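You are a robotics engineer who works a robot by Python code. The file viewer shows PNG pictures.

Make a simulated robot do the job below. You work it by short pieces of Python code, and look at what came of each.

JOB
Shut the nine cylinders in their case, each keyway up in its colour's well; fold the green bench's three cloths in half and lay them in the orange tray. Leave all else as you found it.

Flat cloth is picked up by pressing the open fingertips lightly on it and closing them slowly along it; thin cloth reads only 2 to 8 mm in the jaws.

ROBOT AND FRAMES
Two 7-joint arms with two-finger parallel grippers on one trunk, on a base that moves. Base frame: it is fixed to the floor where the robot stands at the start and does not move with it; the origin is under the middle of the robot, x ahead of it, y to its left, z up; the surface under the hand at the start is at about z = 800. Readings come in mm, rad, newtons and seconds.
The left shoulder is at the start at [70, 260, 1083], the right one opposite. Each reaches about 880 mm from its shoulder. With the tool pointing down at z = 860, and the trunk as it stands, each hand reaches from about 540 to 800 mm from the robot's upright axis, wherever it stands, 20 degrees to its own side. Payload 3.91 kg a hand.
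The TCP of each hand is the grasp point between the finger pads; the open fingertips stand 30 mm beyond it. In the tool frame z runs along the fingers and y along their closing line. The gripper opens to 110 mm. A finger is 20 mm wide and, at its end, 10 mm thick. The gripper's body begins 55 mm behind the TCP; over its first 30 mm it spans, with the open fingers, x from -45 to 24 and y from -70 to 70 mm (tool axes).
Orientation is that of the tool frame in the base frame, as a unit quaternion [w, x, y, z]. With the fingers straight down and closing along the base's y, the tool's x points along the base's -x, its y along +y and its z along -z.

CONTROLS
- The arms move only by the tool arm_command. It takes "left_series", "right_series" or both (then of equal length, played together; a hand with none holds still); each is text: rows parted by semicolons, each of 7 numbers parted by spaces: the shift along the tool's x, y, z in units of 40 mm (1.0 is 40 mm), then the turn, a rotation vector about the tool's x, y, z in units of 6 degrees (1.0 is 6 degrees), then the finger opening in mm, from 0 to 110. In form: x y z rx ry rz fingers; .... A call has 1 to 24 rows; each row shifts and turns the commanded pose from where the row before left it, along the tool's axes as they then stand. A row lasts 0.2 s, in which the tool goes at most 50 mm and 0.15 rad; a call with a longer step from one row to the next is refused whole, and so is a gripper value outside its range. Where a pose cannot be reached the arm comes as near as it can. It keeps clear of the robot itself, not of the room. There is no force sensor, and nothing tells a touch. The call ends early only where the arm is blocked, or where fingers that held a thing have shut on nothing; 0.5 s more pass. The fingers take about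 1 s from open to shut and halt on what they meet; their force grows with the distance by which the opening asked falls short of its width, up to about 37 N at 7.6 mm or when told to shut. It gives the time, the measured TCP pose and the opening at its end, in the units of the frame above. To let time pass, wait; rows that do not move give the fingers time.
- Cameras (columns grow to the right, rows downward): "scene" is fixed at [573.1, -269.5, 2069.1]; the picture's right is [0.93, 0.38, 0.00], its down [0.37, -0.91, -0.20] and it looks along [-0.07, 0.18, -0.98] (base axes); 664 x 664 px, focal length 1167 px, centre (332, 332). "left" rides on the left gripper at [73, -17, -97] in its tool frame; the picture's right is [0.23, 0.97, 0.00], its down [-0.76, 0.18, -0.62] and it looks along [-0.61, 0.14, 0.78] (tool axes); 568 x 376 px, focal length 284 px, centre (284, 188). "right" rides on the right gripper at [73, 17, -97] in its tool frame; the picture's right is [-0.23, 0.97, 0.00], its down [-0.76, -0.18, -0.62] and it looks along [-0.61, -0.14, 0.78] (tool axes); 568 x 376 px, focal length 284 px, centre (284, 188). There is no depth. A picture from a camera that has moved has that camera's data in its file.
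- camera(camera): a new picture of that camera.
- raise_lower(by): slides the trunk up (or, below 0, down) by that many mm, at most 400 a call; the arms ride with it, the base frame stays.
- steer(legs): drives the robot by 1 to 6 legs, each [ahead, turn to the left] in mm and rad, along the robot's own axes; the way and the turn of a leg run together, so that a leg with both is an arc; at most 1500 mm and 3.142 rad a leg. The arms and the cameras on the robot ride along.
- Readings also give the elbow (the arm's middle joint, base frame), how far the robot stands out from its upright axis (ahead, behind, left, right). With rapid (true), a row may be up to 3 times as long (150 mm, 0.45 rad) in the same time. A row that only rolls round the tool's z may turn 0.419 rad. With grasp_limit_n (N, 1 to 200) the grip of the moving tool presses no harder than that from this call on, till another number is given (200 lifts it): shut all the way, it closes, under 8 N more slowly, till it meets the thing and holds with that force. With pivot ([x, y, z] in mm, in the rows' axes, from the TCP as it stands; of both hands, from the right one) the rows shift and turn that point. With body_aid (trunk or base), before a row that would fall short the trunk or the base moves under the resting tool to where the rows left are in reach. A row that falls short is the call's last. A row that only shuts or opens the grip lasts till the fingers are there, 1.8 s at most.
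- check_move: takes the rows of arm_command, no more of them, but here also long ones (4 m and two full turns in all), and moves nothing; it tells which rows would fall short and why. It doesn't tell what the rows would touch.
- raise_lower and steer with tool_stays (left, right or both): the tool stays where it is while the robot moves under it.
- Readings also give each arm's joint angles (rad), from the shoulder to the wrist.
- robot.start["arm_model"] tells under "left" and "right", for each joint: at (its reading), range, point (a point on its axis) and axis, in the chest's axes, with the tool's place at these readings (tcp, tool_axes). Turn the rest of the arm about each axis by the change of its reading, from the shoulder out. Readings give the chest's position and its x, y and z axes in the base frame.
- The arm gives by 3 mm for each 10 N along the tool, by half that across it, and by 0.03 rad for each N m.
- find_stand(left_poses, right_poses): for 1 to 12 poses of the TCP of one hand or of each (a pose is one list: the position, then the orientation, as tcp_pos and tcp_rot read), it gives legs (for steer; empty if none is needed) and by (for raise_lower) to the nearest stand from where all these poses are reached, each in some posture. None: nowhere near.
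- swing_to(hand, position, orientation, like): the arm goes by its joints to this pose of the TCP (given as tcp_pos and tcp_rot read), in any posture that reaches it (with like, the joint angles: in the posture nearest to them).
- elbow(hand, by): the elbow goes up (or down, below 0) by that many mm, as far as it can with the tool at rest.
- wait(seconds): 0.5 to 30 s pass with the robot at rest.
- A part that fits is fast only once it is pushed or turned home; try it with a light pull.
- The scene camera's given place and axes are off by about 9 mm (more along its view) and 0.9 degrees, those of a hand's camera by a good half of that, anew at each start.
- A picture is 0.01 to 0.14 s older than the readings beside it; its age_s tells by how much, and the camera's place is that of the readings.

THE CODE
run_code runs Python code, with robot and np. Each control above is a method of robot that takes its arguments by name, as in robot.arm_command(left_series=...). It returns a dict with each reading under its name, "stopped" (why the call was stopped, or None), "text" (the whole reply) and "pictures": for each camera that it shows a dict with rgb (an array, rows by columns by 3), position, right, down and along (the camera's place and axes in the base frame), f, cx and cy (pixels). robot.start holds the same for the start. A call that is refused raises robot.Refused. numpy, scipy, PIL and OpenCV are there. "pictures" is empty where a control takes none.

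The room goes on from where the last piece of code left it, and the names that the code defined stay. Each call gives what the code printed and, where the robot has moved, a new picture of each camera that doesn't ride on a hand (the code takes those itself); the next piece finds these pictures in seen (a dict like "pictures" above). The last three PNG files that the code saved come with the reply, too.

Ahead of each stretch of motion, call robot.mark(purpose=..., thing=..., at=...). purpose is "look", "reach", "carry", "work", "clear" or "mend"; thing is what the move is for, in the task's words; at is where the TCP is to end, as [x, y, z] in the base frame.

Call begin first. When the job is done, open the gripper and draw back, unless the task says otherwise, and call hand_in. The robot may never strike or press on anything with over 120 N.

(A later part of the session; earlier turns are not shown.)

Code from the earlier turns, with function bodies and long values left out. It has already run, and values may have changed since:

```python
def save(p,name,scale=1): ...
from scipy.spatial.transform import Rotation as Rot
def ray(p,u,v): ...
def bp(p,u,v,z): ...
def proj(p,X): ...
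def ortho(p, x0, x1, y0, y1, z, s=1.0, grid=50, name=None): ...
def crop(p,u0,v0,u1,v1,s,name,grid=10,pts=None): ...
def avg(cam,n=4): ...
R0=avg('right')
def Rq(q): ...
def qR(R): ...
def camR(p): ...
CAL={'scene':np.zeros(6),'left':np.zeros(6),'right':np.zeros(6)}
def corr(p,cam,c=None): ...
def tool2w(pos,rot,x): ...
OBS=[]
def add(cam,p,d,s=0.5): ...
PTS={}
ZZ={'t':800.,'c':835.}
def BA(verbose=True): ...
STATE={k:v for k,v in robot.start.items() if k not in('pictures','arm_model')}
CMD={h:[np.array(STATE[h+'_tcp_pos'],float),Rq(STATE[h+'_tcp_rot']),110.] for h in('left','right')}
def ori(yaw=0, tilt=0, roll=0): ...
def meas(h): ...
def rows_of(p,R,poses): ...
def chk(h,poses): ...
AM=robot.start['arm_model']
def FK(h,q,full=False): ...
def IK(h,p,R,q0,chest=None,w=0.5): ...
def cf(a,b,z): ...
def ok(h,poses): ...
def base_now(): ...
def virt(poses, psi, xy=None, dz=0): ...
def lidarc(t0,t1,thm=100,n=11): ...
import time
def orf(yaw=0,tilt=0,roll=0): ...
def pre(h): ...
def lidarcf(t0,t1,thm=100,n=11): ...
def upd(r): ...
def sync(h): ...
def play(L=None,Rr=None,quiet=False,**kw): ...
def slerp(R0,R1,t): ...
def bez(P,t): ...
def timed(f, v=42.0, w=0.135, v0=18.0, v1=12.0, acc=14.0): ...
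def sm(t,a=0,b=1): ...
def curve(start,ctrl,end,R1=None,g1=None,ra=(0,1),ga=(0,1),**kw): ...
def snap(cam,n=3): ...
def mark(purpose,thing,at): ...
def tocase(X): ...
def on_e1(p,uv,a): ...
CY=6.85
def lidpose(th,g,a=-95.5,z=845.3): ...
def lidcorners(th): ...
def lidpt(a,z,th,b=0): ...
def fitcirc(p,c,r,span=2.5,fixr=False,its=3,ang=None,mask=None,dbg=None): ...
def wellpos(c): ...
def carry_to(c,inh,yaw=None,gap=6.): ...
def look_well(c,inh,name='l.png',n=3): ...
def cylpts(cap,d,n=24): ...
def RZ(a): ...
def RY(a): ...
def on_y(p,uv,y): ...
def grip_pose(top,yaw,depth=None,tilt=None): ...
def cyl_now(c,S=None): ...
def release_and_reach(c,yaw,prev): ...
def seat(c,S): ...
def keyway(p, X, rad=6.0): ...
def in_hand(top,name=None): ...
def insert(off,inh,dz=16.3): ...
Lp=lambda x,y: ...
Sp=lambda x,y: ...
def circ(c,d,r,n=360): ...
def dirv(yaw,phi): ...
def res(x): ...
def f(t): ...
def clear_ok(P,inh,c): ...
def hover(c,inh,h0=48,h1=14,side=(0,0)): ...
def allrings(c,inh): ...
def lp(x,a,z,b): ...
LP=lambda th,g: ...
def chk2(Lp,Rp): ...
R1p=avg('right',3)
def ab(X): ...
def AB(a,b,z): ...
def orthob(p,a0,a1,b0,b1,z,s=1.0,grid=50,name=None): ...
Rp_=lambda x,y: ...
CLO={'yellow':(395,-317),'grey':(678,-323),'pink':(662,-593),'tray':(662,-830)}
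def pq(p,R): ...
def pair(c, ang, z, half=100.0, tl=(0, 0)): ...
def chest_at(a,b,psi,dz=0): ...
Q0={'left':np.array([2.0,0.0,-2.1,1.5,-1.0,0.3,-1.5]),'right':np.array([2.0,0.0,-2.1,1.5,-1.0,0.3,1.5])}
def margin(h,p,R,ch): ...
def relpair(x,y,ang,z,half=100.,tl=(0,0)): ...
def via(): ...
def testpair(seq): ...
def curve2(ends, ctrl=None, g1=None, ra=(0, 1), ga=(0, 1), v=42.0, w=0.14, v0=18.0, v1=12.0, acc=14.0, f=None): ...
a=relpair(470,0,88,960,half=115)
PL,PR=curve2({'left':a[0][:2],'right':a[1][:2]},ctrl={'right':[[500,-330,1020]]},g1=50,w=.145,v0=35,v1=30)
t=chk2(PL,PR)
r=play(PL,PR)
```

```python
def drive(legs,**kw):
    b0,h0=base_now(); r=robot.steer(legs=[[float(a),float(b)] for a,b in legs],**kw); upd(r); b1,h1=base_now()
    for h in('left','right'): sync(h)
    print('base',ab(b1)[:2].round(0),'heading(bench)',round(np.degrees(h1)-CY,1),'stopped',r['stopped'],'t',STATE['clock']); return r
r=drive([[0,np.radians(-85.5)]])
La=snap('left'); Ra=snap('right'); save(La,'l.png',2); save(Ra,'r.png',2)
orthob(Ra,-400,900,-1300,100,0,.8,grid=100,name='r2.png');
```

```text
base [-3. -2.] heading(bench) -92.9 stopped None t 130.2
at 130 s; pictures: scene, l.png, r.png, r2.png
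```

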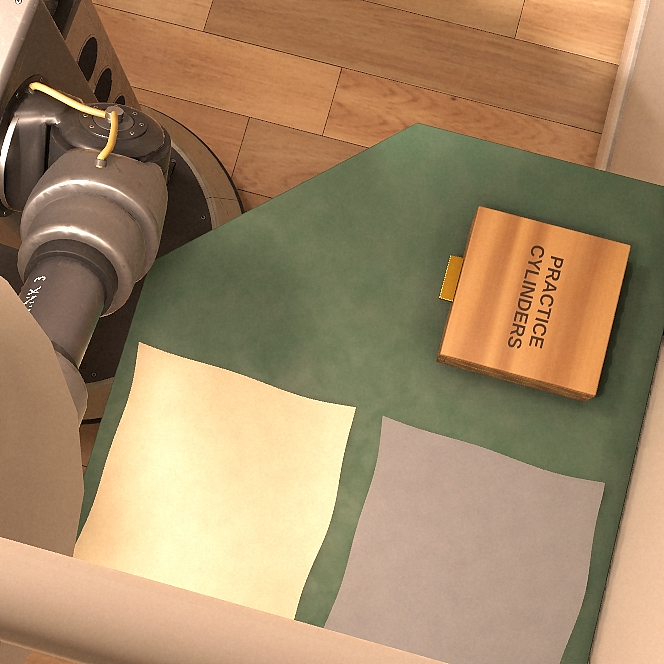

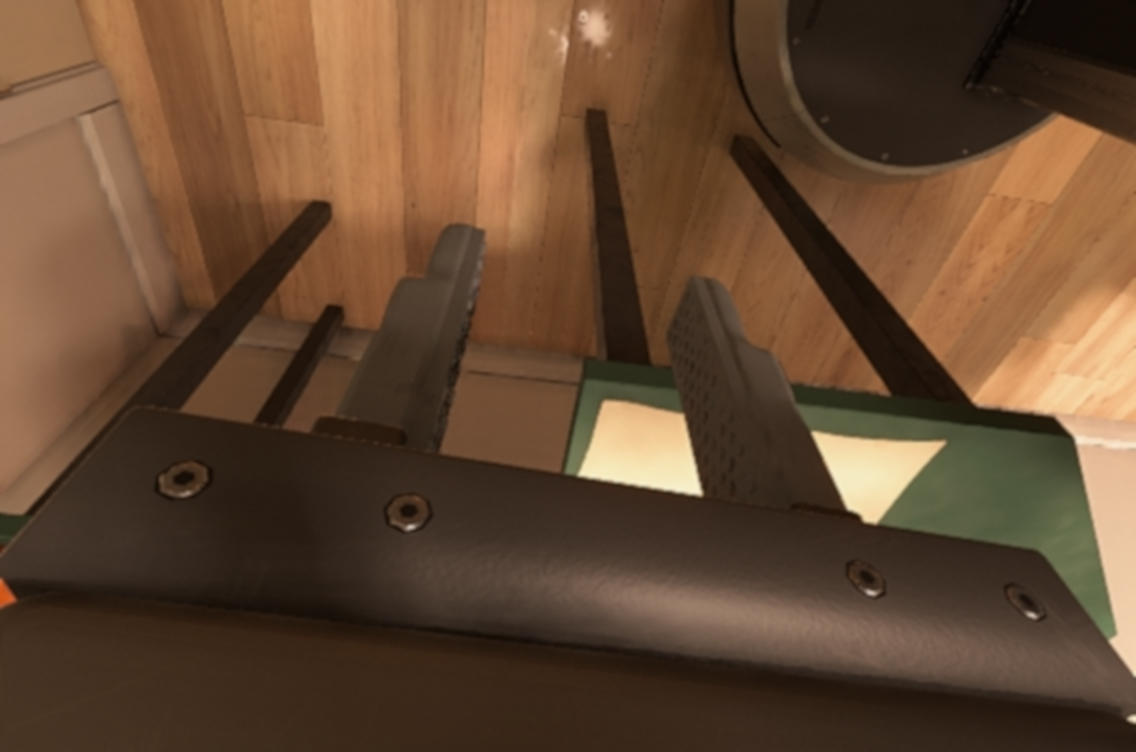

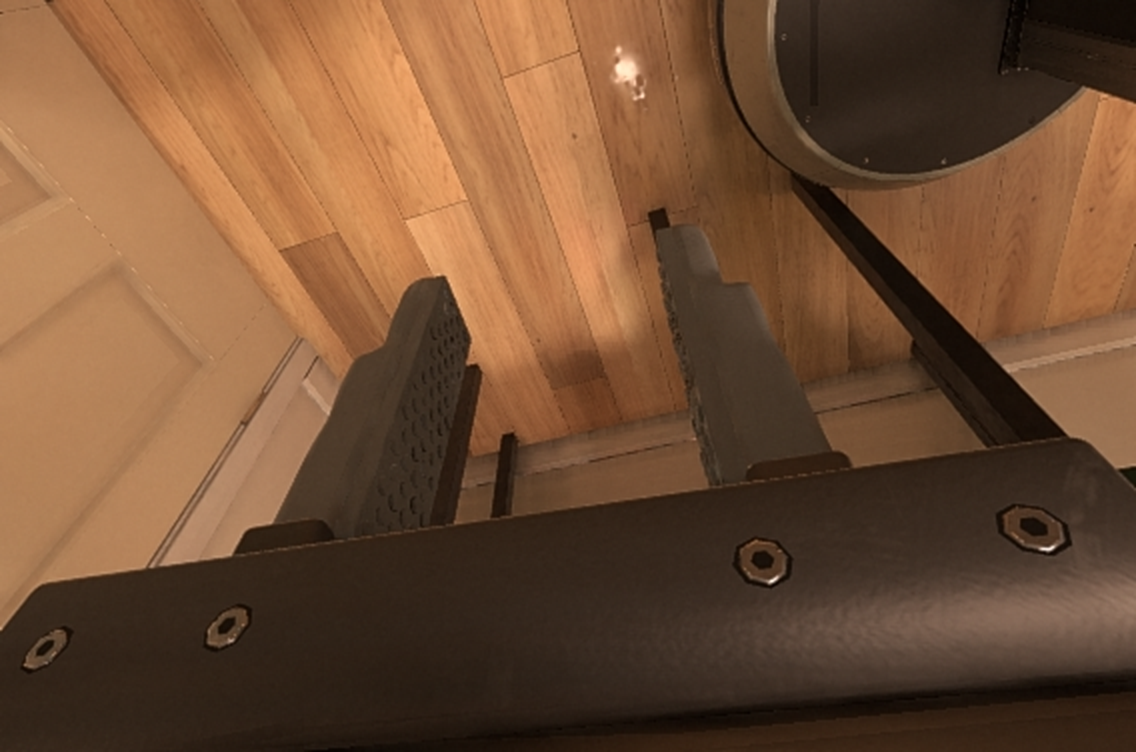

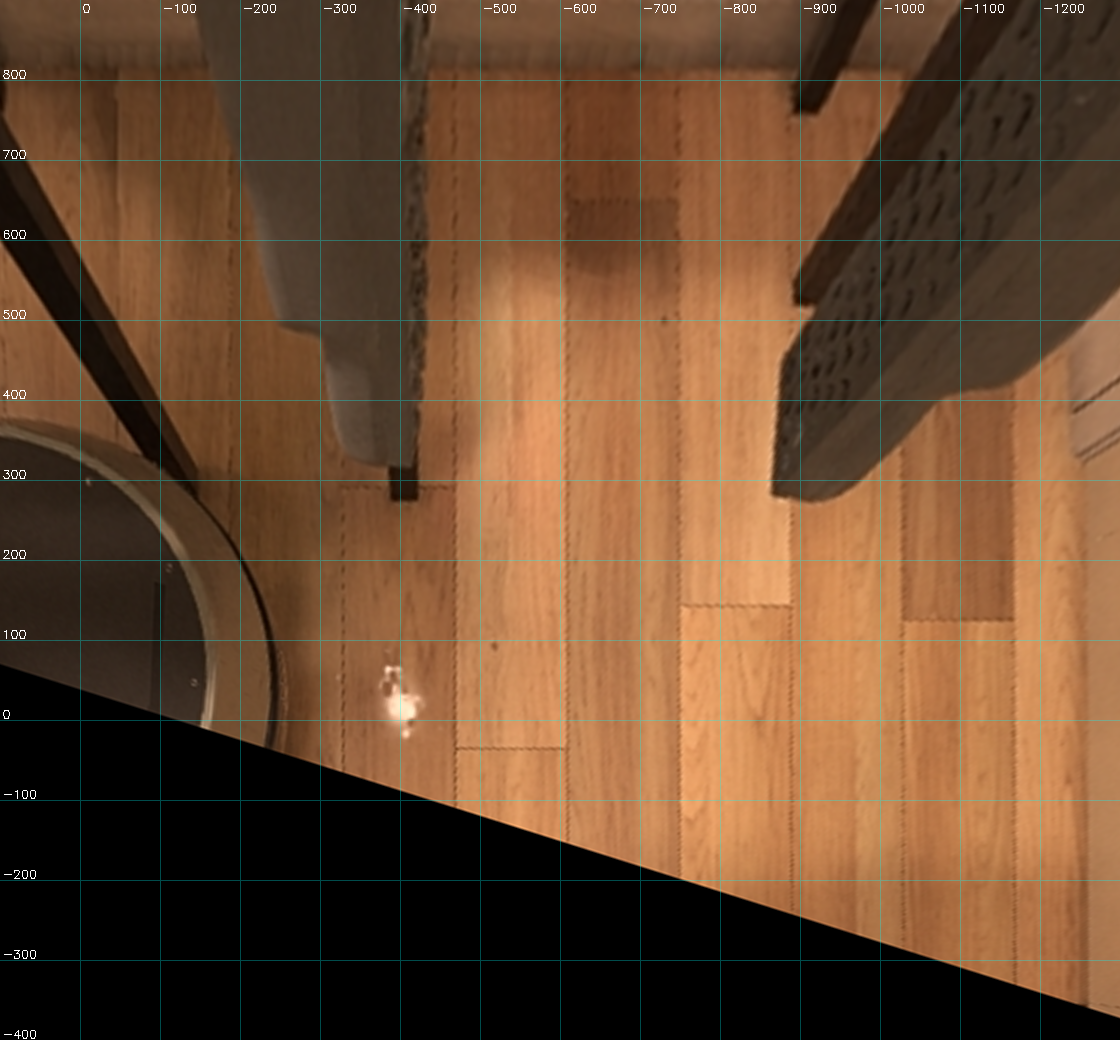

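```python
print('patch',ab(bp(La,296,13.5,0)).round(),ab(bp(Ra,313,35,0)).round())
print('yellow NL',ab(bp(La,473.5,220.5,801)).round(),'NR',ab(bp(La,300.5,200.5,801)).round(),'bench corners',ab(bp(La,291,189,800.4)).round(),ab(bp(La,536,217.5,800.4)).round())
print('legs',[ab(bp(La,*uv,0)).round()[:2] for uv in((293.5,55),(303,55),(365,76),(368,68),(374,68))])
def vp(c,ang,z,stand,psi,half=100.,tl=(0,0),dz=0):
    P=[(p,R,50) for p,R in pair(c,ang,z,half,tl)]
    return virt(P,psi+CY,AB(stand[0],stand[1],0)[:2],dz)
def tst(seq):
    tx=chk2([s[0] for s in seq],[s[1] for s in seq])
    return 'O' if tx.startswith('every') else ('a' if 'other arm' in tx else 'b' if 'body' in tx.split(';')[0] else 'l' if tx.startswith('left') else 'r'),tx
t=time.time()
for th in(-124,-118,-112,-106):
    stand=(275+302*np.cos(np.radians(th)),-422+302*np.sin(np.radians(th))); print('stand',np.round(stand))
    print('  grey',[(psi,tst([vp(CLO['grey'],90,z,stand,psi) for z in(950,800)])[0]) for psi in(18,22,26,30,34)])
    for tl in((8,0),(8,-6),(14,6)):
        print('  tray',tl,[(psi,tst([vp((660,b),0,z,stand,psi,tl=tl) for b,z in((-765,950),(-765,905),(-840,870),(-895,808))])[0]) for psi in(-36,-32,-28,-24,-20)])
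print(time.time()-t)
```

```text
patch [ 152. -442.    0.] [  15. -403.    0.]
yellow NL [ 268. -188.  801.] NR [ 268. -438.  801.] bench corners [ 251. -454.  800.] [ 250. -105.  800.]
legs [array([ 279., -429.]), array([ 274., -395.]), array([ 311., -153.]), array([ 282., -152.]), array([ 279., -130.])]
stand [ 106. -672.]
  grey [(18, 'b'), (22, 'l'), (26, 'l'), (30, 'l'), (34, 'l')]
  tray (8, 0) [(-36, 'b'), (-32, 'b'), (-28, 'O'), (-24, 'O'), (-20, 'l')]
  tray (8, -6) [(-36, 'b'), (-32, 'b'), (-28, 'b'), (-24, 'a'), (-20, 'a')]
  tray (14, 6) [(-36, 'b'), (-32, 'O'), (-28, 'O'), (-24, 'O'), (-20, 'O')]
stand [ 133. -689.]
  grey [(18, 'b'), (22, 'O'), (26, 'l'), (30, 'l'), (34, 'l')]
  tray (8, 0) [(-36, 'b'), (-32, 'b'), (-28, 'O'), (-24, 'O'), (-20, 'O')]
  tray (8, -6) [(-36, 'b'), (-32, 'b'), (-28, 'b'), (-24, 'O'), (-20, 'O')]
  tray (14, 6) [(-36, 'b'), (-32, 'O'), (-28, 'O'), (-24, 'O'), (-20, 'r')]
stand [ 162. -702.]
  grey [(18, 'b'), (22, 'b'), (26, 'O'), (30, 'l'), (34, 'l')]
  tray (8, 0) [(-36, 'b'), (-32, 'b'), (-28, 'O'), (-24, 'r'), (-20, 'r')]
  tray (8, -6) [(-36, 'b'), (-32, 'b'), (-28, 'O'), (-24, 'O'), (-20, 'r')]
  tray (14, 6) [(-36, 'b'), (-32, 'O'), (-28, 'r'), (-24, 'r'), (-20, 'r')]
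stand [ 192. -712.]
  grey [(18, 'b'), (22, 'b'), (26, 'O'), (30, 'O'), (34, 'O')]
  tray (8, 0) [(-36, 'b'), (-32, 'r'), (-28, 'r'), (-24, 'r'), (-20, 'r')]
  tray (8, -6) [(-36, 'b'), (-32, 'b'), (-28, 'O'), (-24, 'r'), (-20, 'r')]
  tray (14, 6) [(-36, 'b'), (-32, 'r'), (-28, 'r'), (-24, 'r'), (-20, 'r')]
10.596805334091187
at 130 s; pictures: scene
```

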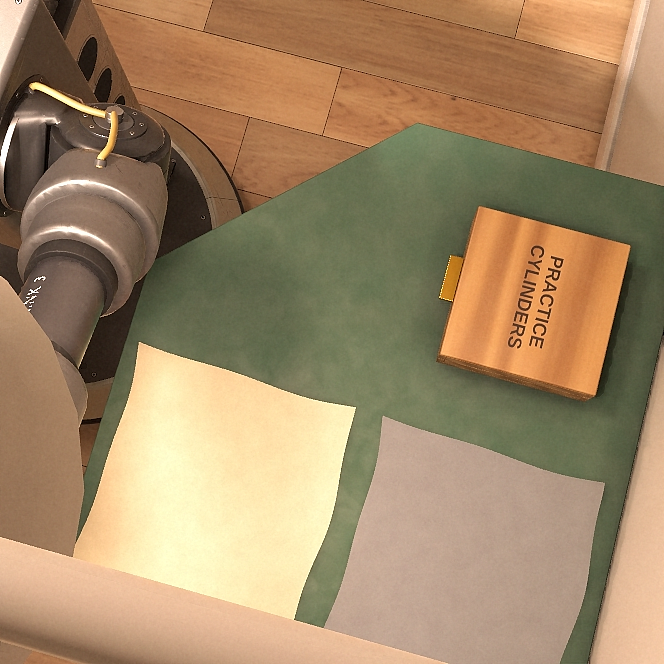

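```python
def sim_legs(legs):
    b,h=base_now(); p=ab(b)[:2]; h=h-np.radians(CY); out=[]
    for d,t in legs:
        for i in range(50): h+=t/100; p=p+d/50*np.array([np.cos(h),np.sin(h)]); h+=t/100; out.append([*p,np.degrees(h)])
    out=np.array(out)
    for leg in((275,310,-150,-112),(275,310,-427,-390),(518,553,-925,-885)):
        print('gap',np.hypot(out[:,0]-np.clip(out[:,0],*leg[:2]),out[:,1]-np.clip(out[:,1],*leg[2:])).min().round()-280,end=' ')
    print('end',out[-1].round(1))
legs=[[0,np.radians(-12)],[350,np.radians(10)],[444,np.radians(71.5)]]
sim_legs(legs)
r=drive(legs); print(r['text'])
Lb=avg('left'); Rb=avg('right'); save(Lb,'l.png',2); save(Rb,'r.png',2)
```

```text
gap 17.0 gap 23.0 gap 130.0 end [ 150.5 -702.8  -23.4]
base [-1.  0.] heading(bench) -100.2 stopped stopped in leg 1: the robot was blocked (the scanner: something stands in the base's way); the commanded pose is now the measured one t 133.6
clock: 133.6
left_tcp_pos: [89.7, -482.6, 989.3]
left_tcp_rot: [0.0, 0.047, 0.999, -0.001]
left_grip_width: 50.9
left_joint angles: [2.32, 0.239, -2.094, 1.908, -1.028, 0.579, -1.545]
left_elbow: [303.0, -373.0, 1328.0]
right_tcp_pos: [-139.6, -462.0, 990.3]
right_tcp_rot: [0.0, 0.044, 0.999, 0.001]
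right_grip_width: 49.0
right_joint angles: [2.339, 0.229, -2.105, 1.929, -0.997, 0.586, 1.698]
right_elbow: [-340.0, -332.0, 1333.0]
trunk travel left (down, up): [-594.0, 346.0]
robot x, y, heading: [-1.2, 0.1, -1.629]
stands out: [530.0, 280.0, 390.0, 390.0]
chest position: [0.1, -0.2, 1084.3]
chest axes: [[-0.0575, -0.9983, -0.0002], [0.9983, -0.0575, 0.0], [0.0, -0.0002, 1.0]]
stopped in leg 1: the robot was blocked (the scanner: something stands in the base's way); the commanded pose is now the measured one
at 134 s; pictures: scene, l.png, r.png
```

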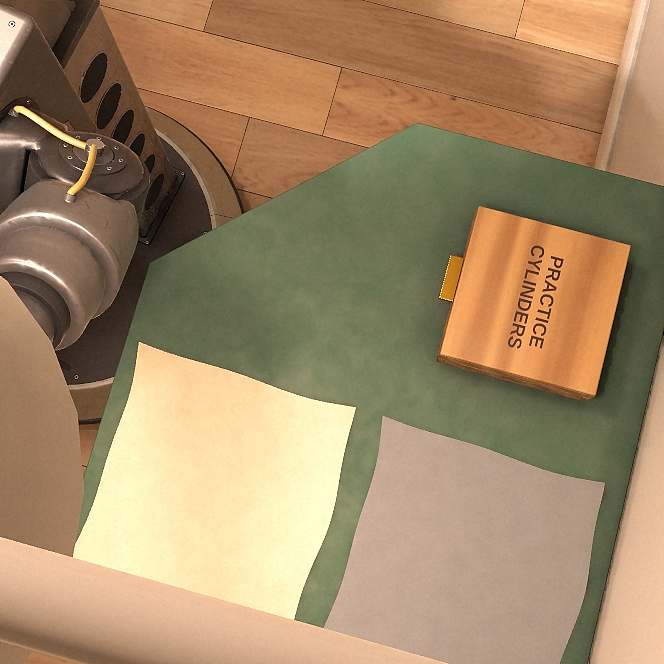

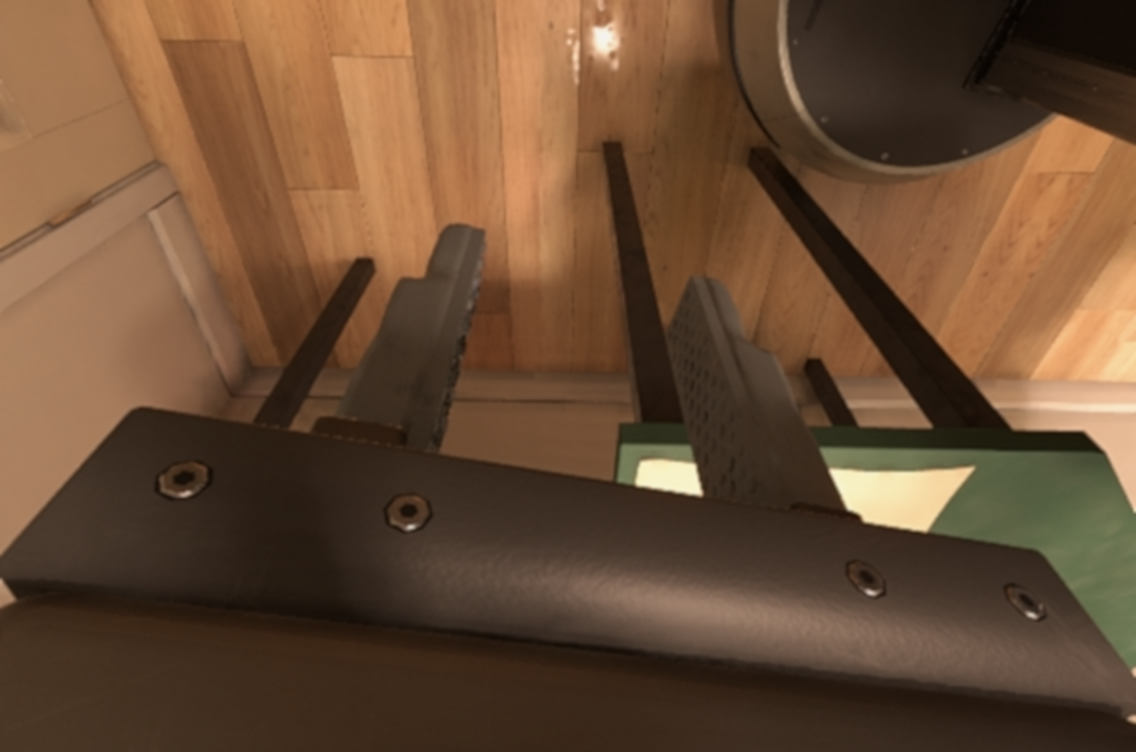

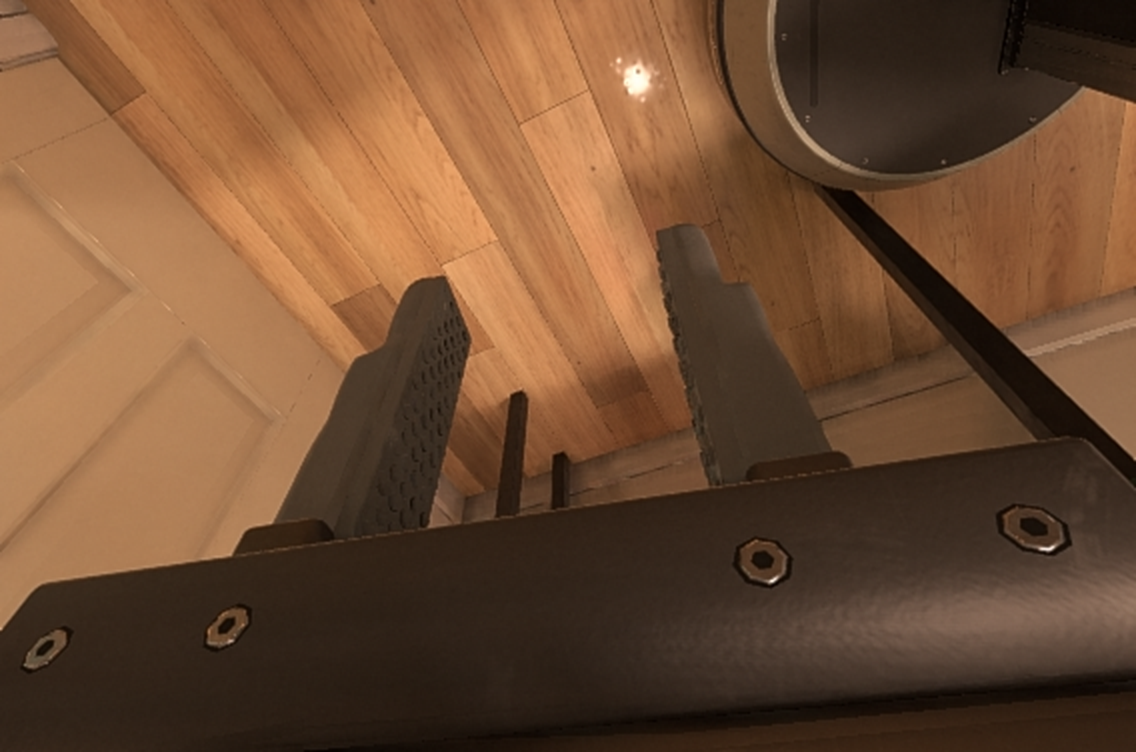

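```python
Lc=corr(Lb,'left'); Rc=corr(Rb,'right'); b,h=base_now()
A=np.radians(np.arange(0,360,6)); ring=lambda r,z: b+np.stack([r*np.cos(A),r*np.sin(A),0*A+z],1)
crop(Lb,340,0,568,120,5.5,'l.png',pts=np.vstack([proj(Lc,ring(280,40))]))
crop(Rb,340,0,568,120,5.5,'r.png',pts=np.vstack([proj(Rc,ring(280,40))]))
print([ab(bp(Lc,*uv,0)).round()[:2] for uv in((374.5,79),(377.5,73.5),(385,74),(301.5,71.5),(310.5,71))])
S=snap('scene'); crop(S,0,60,300,460,3,'s.png',pts=proj(S,ring(280,40)));
```

```text
[array([ 299., -154.]), array([ 279., -147.]), array([ 280., -119.]), array([ 277., -429.]), array([ 275., -396.])]
at 134 s; pictures: l.png, r.png, s.png
```

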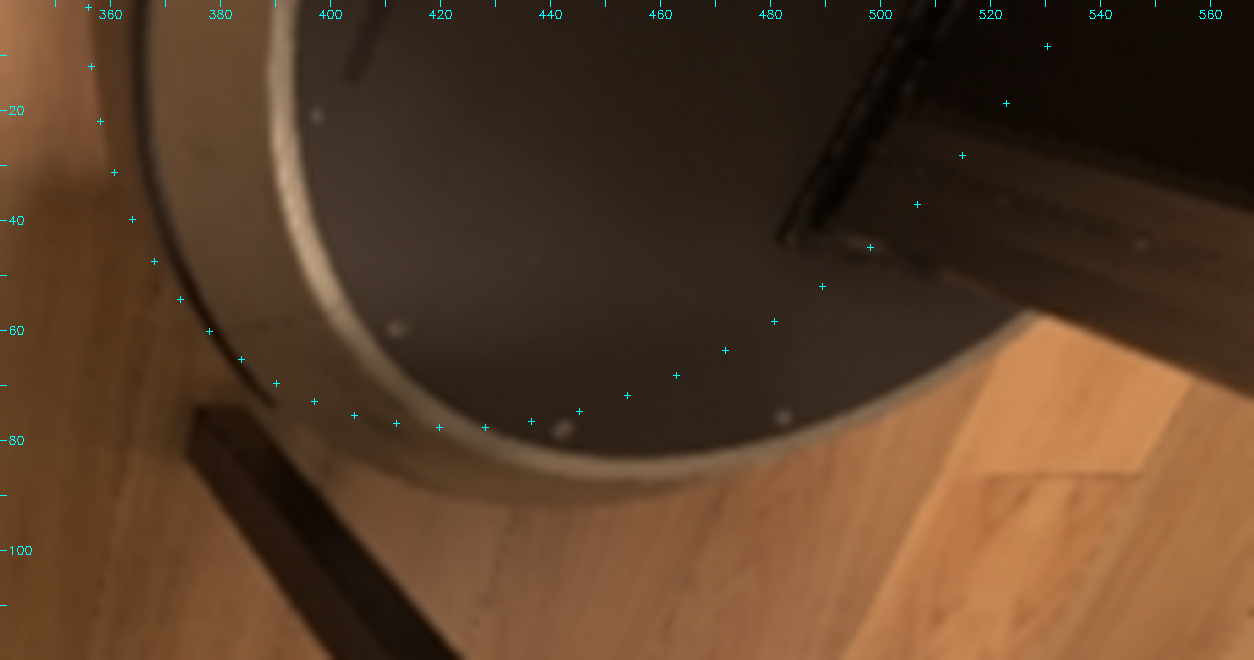

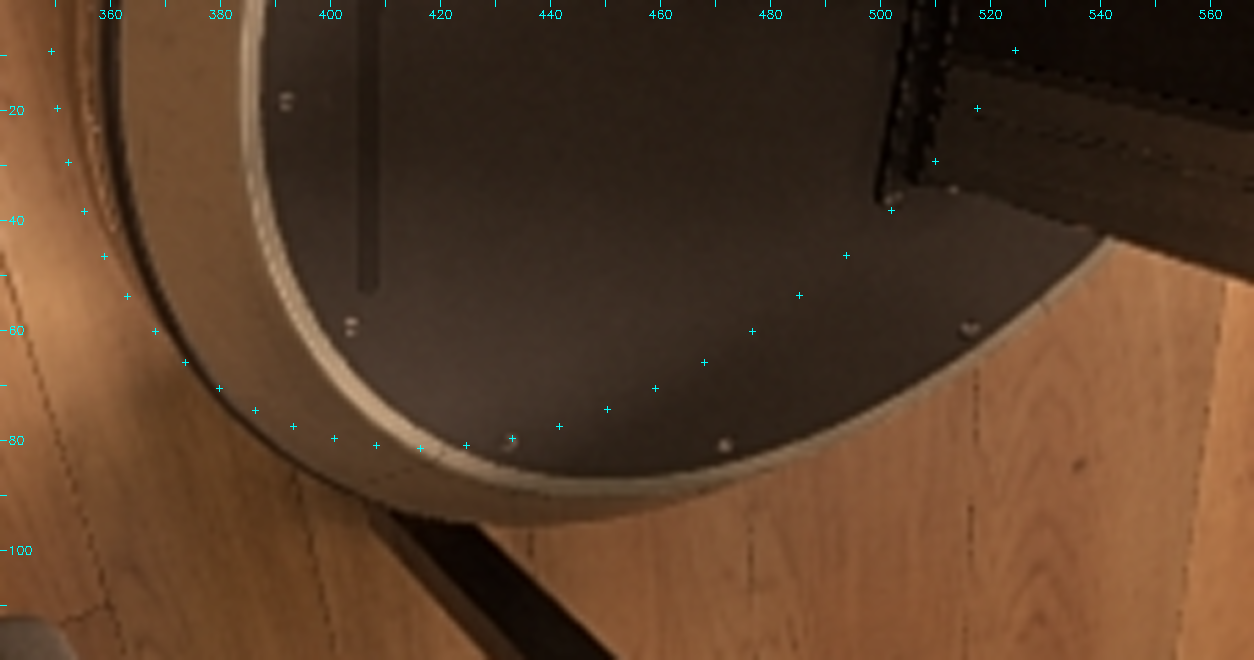

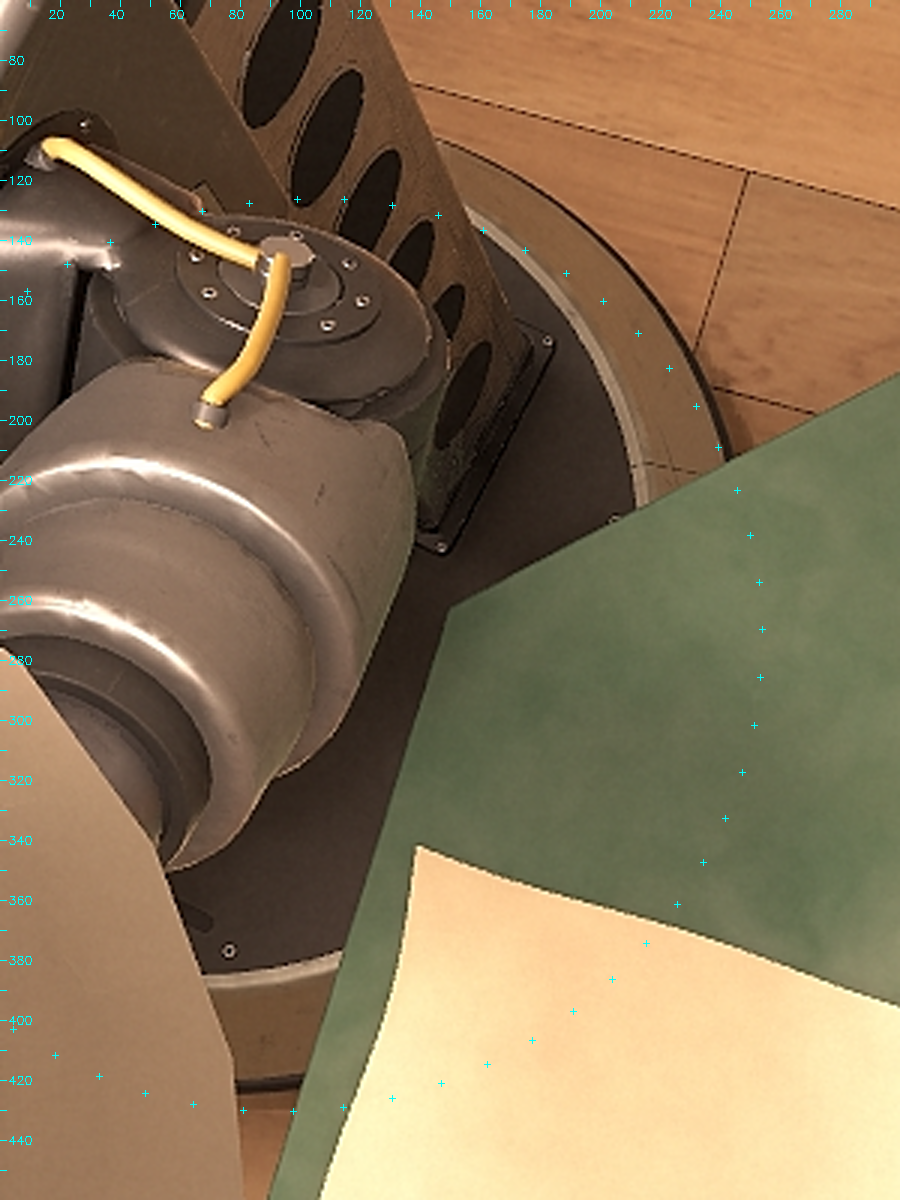

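```python
def sim_legs(legs):
    b,h=base_now(); p=ab(b)[:2]; h=h-np.radians(CY); out=[]
    for d,t in legs:
        for i in range(50): h+=t/100; p=p+d/50*np.array([np.cos(h),np.sin(h)]); h+=t/100; out.append([*p,np.degrees(h)])
    out=np.array(out)
    for leg in((277,310,-150,-117),(276,310,-429,-394),(518,553,-925,-885)):
        print('gap',np.hypot(out[25:,0]-np.clip(out[25:,0],*leg[:2]),out[25:,1]-np.clip(out[25:,1],*leg[2:])).min().round()-275,end=' ')
    print('end',out[-1].round(1),'min a',out[:,0].min().round())
legs=[[-110,np.radians(-9)],[0,np.radians(-15)],[450,np.radians(30)]]
sim_legs(legs)
r=drive(legs)
Lb=snap('left'); Rb=snap('right'); save(Lb,'l.png',2); save(Rb,'r.png',2)
```

```text
gap 42.0 gap 129.0 gap 581.0 end [-119.5 -313.6  -94.2] min a -120.0
base [-120. -313.] heading(bench) -94.7 stopped None t 138.6
at 139 s; pictures: scene, l.png, r.png
```

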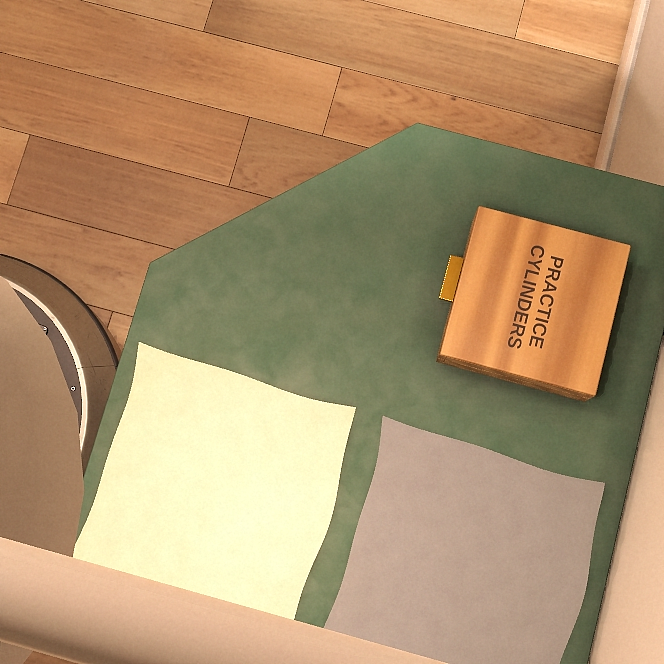

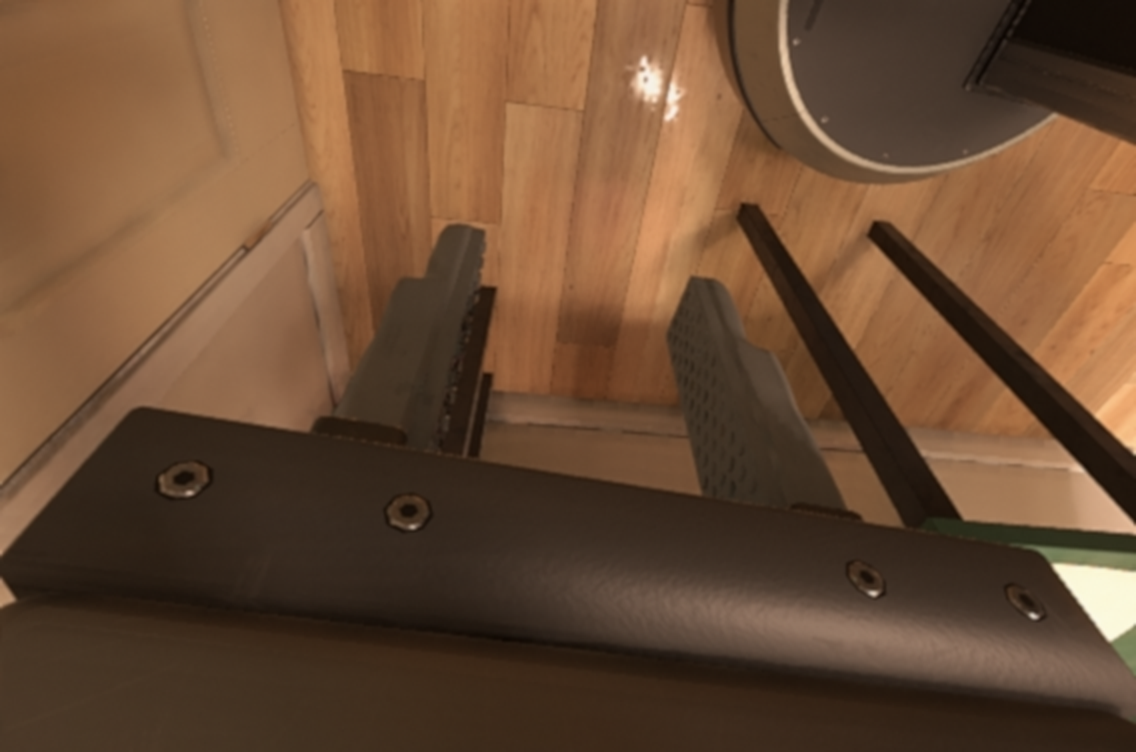

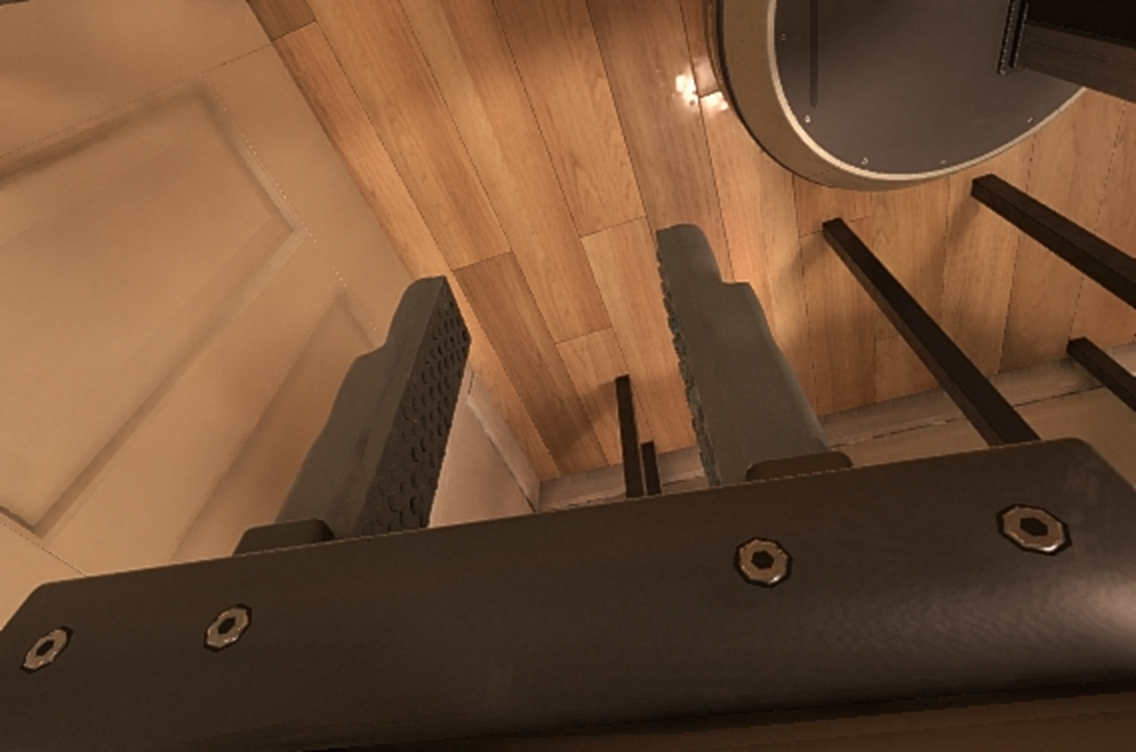

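```python
for stand in((110,-700),(130,-712),(150,-720)):
    print('stand',stand,'gap',round(np.hypot(276-stand[0],-429-stand[1])-275))
    for tl in((8,0),(5,0),(12,4)):
        print('  tray',tl,[(psi,tst([vp((660,b),0,z,stand,psi,tl=tl) for b,z in((-768,950),(-768,905),(-840,870),(-895,808))])[0]) for psi in(-30,-27,-24,-21,-18,-15)])
    print('  pink',[(psi,tst([vp(CLO['pink'],90,z,stand,psi) for z in(950,800)])[0]) for psi in(-5,0,5,10)])
    print('  yellow',[(psi,tst([vp(CLO['yellow'],90,z,stand,psi) for z in(950,800)])[0]) for psi in(30,35,40,45)])
for stand in((200,-738),(225,-744)):
    print(stand,'grey',[(psi,tst([vp(CLO['grey'],90,z,stand,psi) for z in(950,800)])[0]) for psi in(24,27,30,33,36,39)])
```

```text
stand (110, -700) gap 43
  tray (8, 0) [(-30, 'b'), (-27, 'b'), (-24, 'O'), (-21, 'O'), (-18, 'O'), (-15, 'l')]
  tray (5, 0) [(-30, 'b'), (-27, 'b'), (-24, 'O'), (-21, 'O'), (-18, 'l'), (-15, 'l')]
  tray (12, 4) [(-30, 'b'), (-27, 'O'), (-24, 'O'), (-21, 'O'), (-18, 'O'), (-15, 'a')]
  pink [(-5, 'O'), (0, 'O'), (5, 'O'), (10, 'O')]
  yellow [(30, 'O'), (35, 'O'), (40, 'O'), (45, 'O')]
stand (130, -712) gap 43
  tray (8, 0) [(-30, 'b'), (-27, 'O'), (-24, 'O'), (-21, 'O'), (-18, 'r'), (-15, 'a')]
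  tray (5, 0) [(-30, 'b'), (-27, 'O'), (-24, 'O'), (-21, 'O'), (-18, 'r'), (-15, 'a')]
  tray (12, 4) [(-30, 'b'), (-27, 'O'), (-24, 'O'), (-21, 'r'), (-18, 'r'), (-15, 'a')]
  pink [(-5, 'O'), (0, 'O'), (5, 'O'), (10, 'O')]
  yellow [(30, 'O'), (35, 'O'), (40, 'O'), (45, 'O')]
stand (150, -720) gap 42
  tray (8, 0) [(-30, 'b'), (-27, 'O'), (-24, 'O'), (-21, 'r'), (-18, 'a'), (-15, 'a')]
  tray (5, 0) [(-30, 'b'), (-27, 'O'), (-24, 'O'), (-21, 'r'), (-18, 'a'), (-15, 'a')]
  tray (12, 4) [(-30, 'b'), (-27, 'O'), (-24, 'r'), (-21, 'r'), (-18, 'r'), (-15, 'a')]
  pink [(-5, 'O'), (0, 'O'), (5, 'O'), (10, 'O')]
  yellow [(30, 'O'), (35, 'O'), (40, 'O'), (45, 'O')]
(200, -738) grey [(24, 'b'), (27, 'O'), (30, 'O'), (33, 'O'), (36, 'l'), (39, 'l')]
(225, -744) grey [(24, 'b'), (27, 'O'), (30, 'O'), (33, 'O'), (36, 'O'), (39, 'O')]
at 139 s; pictures: scene
```

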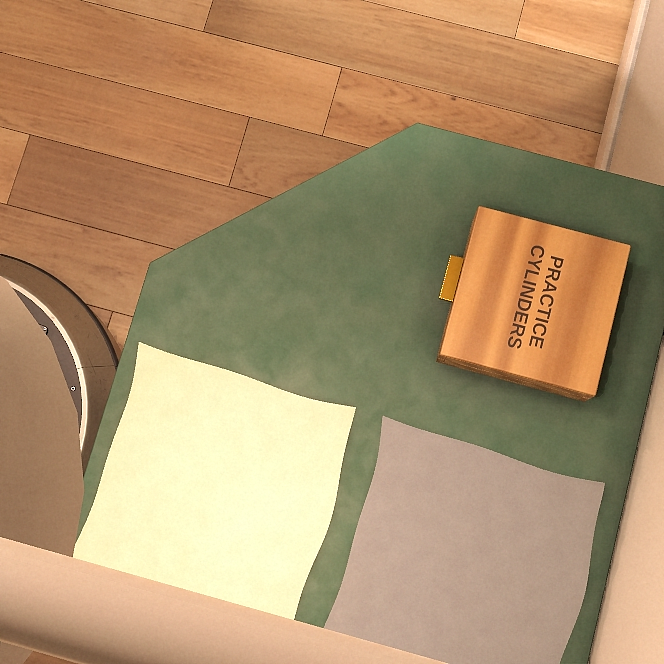

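```python
a=relpair(530,135,92,925,half=100)
PL,PR=curve2({'left':a[0][:2],'right':a[1][:2]},g1=50,v0=25,v1=20)
t=chk2(PL,PR); assert t.startswith('every'),t
r=play(PL,PR); print(STATE['stands out'],STATE['left_elbow'],STATE['right_elbow'])
def arc_to(a,b):
    p,h=base_now(); d=np.array([a,b])-ab(p)[:2]; h-=np.radians(CY); al=(np.arctan2(d[1],d[0])-h+np.pi)%(2*np.pi)-np.pi
    return [np.linalg.norm(d)*(al/np.sin(al) if abs(al)>1e-6 else 1),2*al]
legs=[arc_to(125,-710)]; sim_legs(legs)
r=drive(legs); print(ab(STATE['right_elbow']).round())
Lb=avg('left'); Rb=avg('right'); save(Lb,'l.png',2); save(Rb,'r.png',2)
```

```text
left t 140.3 pos [ 172.4 -843.2  954.8] err [ 0.3 -0.1 -0.2] rot [ 0.35 -0.1  -0.21] grip 50.9 q [ 2.25  0.45 -2.23  1.81 -1.11  0.51 -1.83]
right t 140.3 pos [ -27.2 -857.5  954.7] err [ 0.1 -0.1 -0.3] rot [-0.01  0.23  0.25] grip 49.0 q [ 2.18 -0.2  -2.15  1.38 -0.98  0.72  1.57]
[590.0, 280.0, 480.0, 330.0] [332.0, -669.0, 1289.0] [-230.0, -713.0, 1281.0]
gap 255.0 gap 44.0 gap 155.0 end [ 125.  -710.   -21.8] min a -122.0
base [ 119. -714.] heading(bench) -22.8 stopped None t 144.5
[  405. -1007.  1281.]
at 145 s; pictures: scene, l.png, r.png
```

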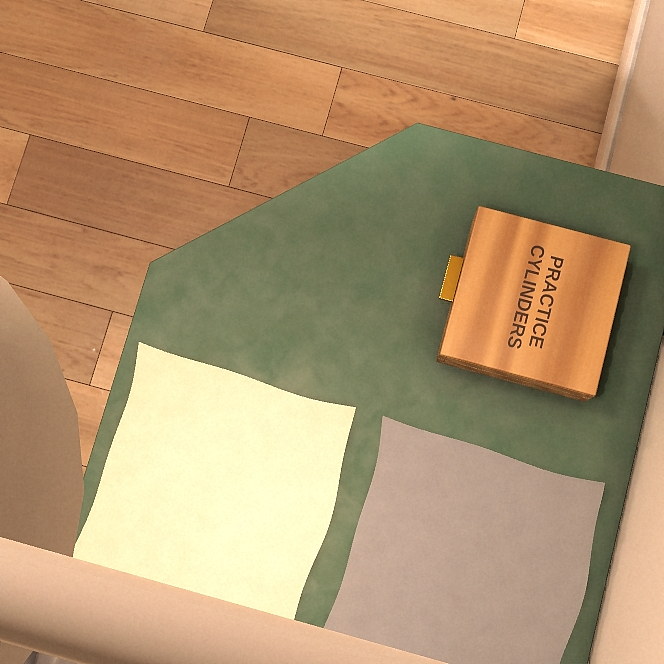

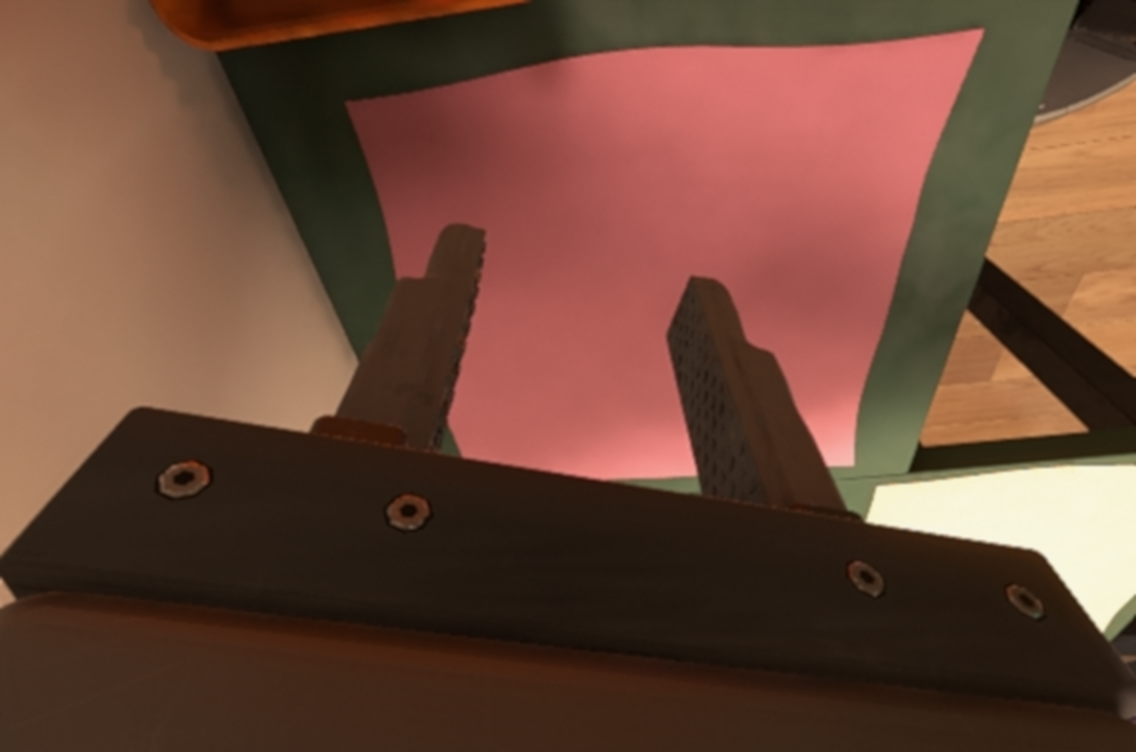

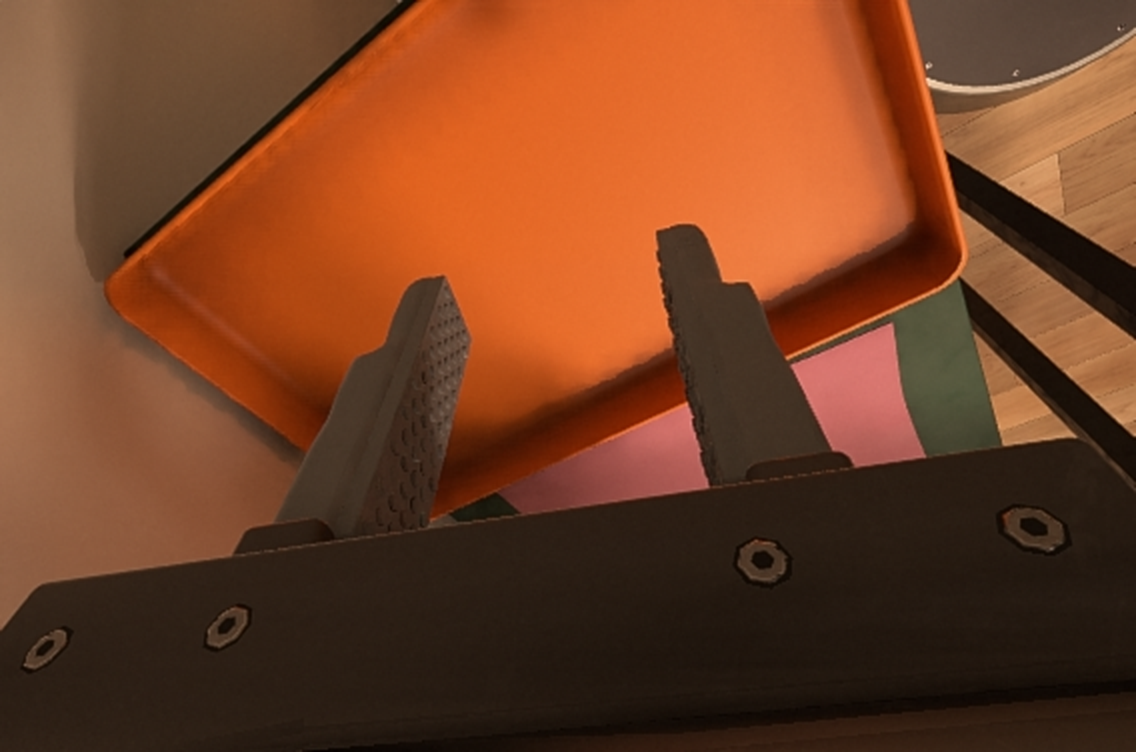

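```python
add('left',Lb,dict(t_pFR=(172.8,51),t_pNR=(492.3,14.3),t_pNL=(426.8,233),t_yFR=(437.8,243)),0.8)
add('right',R1p,dict(t_pNR=(180+508/6,100+93/6),t_pFR=(180+1125/6,100+400/6),t_pFL=(502,79.5),t_gFR=(522,71.5)),0.8)
add('right',R0,dict(t_yFR=(130+485/7,50+212/7),t_gNR=(130+594/7,50+422/7),t_pNL=(130+410/7,50+403/7)),0.8)
add('right',Rb,dict(t_pNR=(446.3,161.8)),0.8)
BA(False); print({k:round(v,1) for k,v in ZZ.items()})
for c in CAL: print(c,CAL[c][:3].round(1),np.degrees(CAL[c][3:]).round(2))
for k in PTS:
    if k.startswith('t_') and k[2] in 'pgy': print(k,ab(PTS[k]).round(1),[(o[0],(proj(corr(o[1],o[0]),PTS[k])-o[3]).round(1).tolist()) for o in OBS if o[2]==k])
Lc=corr(Lb,'left'); Rc=corr(Rb,'right')
orthob(Lc,480,850,-790,-430,801.5,2.6,name='l.png'); orthob(Rc,480,860,-980,-700,833,3,name='r.png');
```

```text
{'t': np.float64(800.4), 'c': np.float64(835.6), 'lid': np.float64(855.2), 'tab': np.float64(849.2), 'w': np.float64(823.4)}
scene [  4.6   0.8 -13.6] [-1.22 -0.4   0.13]
left [-3.8  2.8 -1.2] [-0.12  0.1  -0.28]
right [1.4 0.7 9.1] [-0.02  0.21 -0.18]
t_gFL [ 803.5 -201.8  800.4] [('scene', [-0.0, 0.0])]
t_gNL [ 551.2 -194.6  800.4] [('scene', [0.1, -0.1]), ('right', [-0.1, -0.1]), ('left', [0.1, 0.0])]
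t_yFL [ 520.6 -193.6  800.5] [('scene', [0.0, 0.1]), ('left', [0.2, -0.2])]
t_yNL [ 266.9 -186.5  800.4] [('scene', [-0.3, -0.2]), ('left', [-0.0, -0.4])]
t_gFR [ 801.2 -449.   800.4] [('right', [0.0, -0.0])]
t_gNR [ 547.2 -443.2  800.4] [('right', [0.0, -0.0])]
t_pFL [ 791.  -471.5  800.4] [('right', [0.0, 0.0])]
t_pFR [ 786.4 -722.6  800.4] [('left', [-0.1, 0.1]), ('right', [-0.5, -0.1])]
t_pNL [ 536.8 -465.5  800.3] [('left', [0.7, 0.0]), ('right', [0.2, 0.4])]
t_pNR [ 532.8 -715.3  800.5] [('left', [-0.1, 0.2]), ('right', [0.1, -0.1]), ('right', [-0.1, -0.6])]
t_yFR [ 517.9 -442.8  800.3] [('left', [0.9, -0.0]), ('right', [0.3, 0.4])]
at 145 s; pictures: l.png, r.png
```

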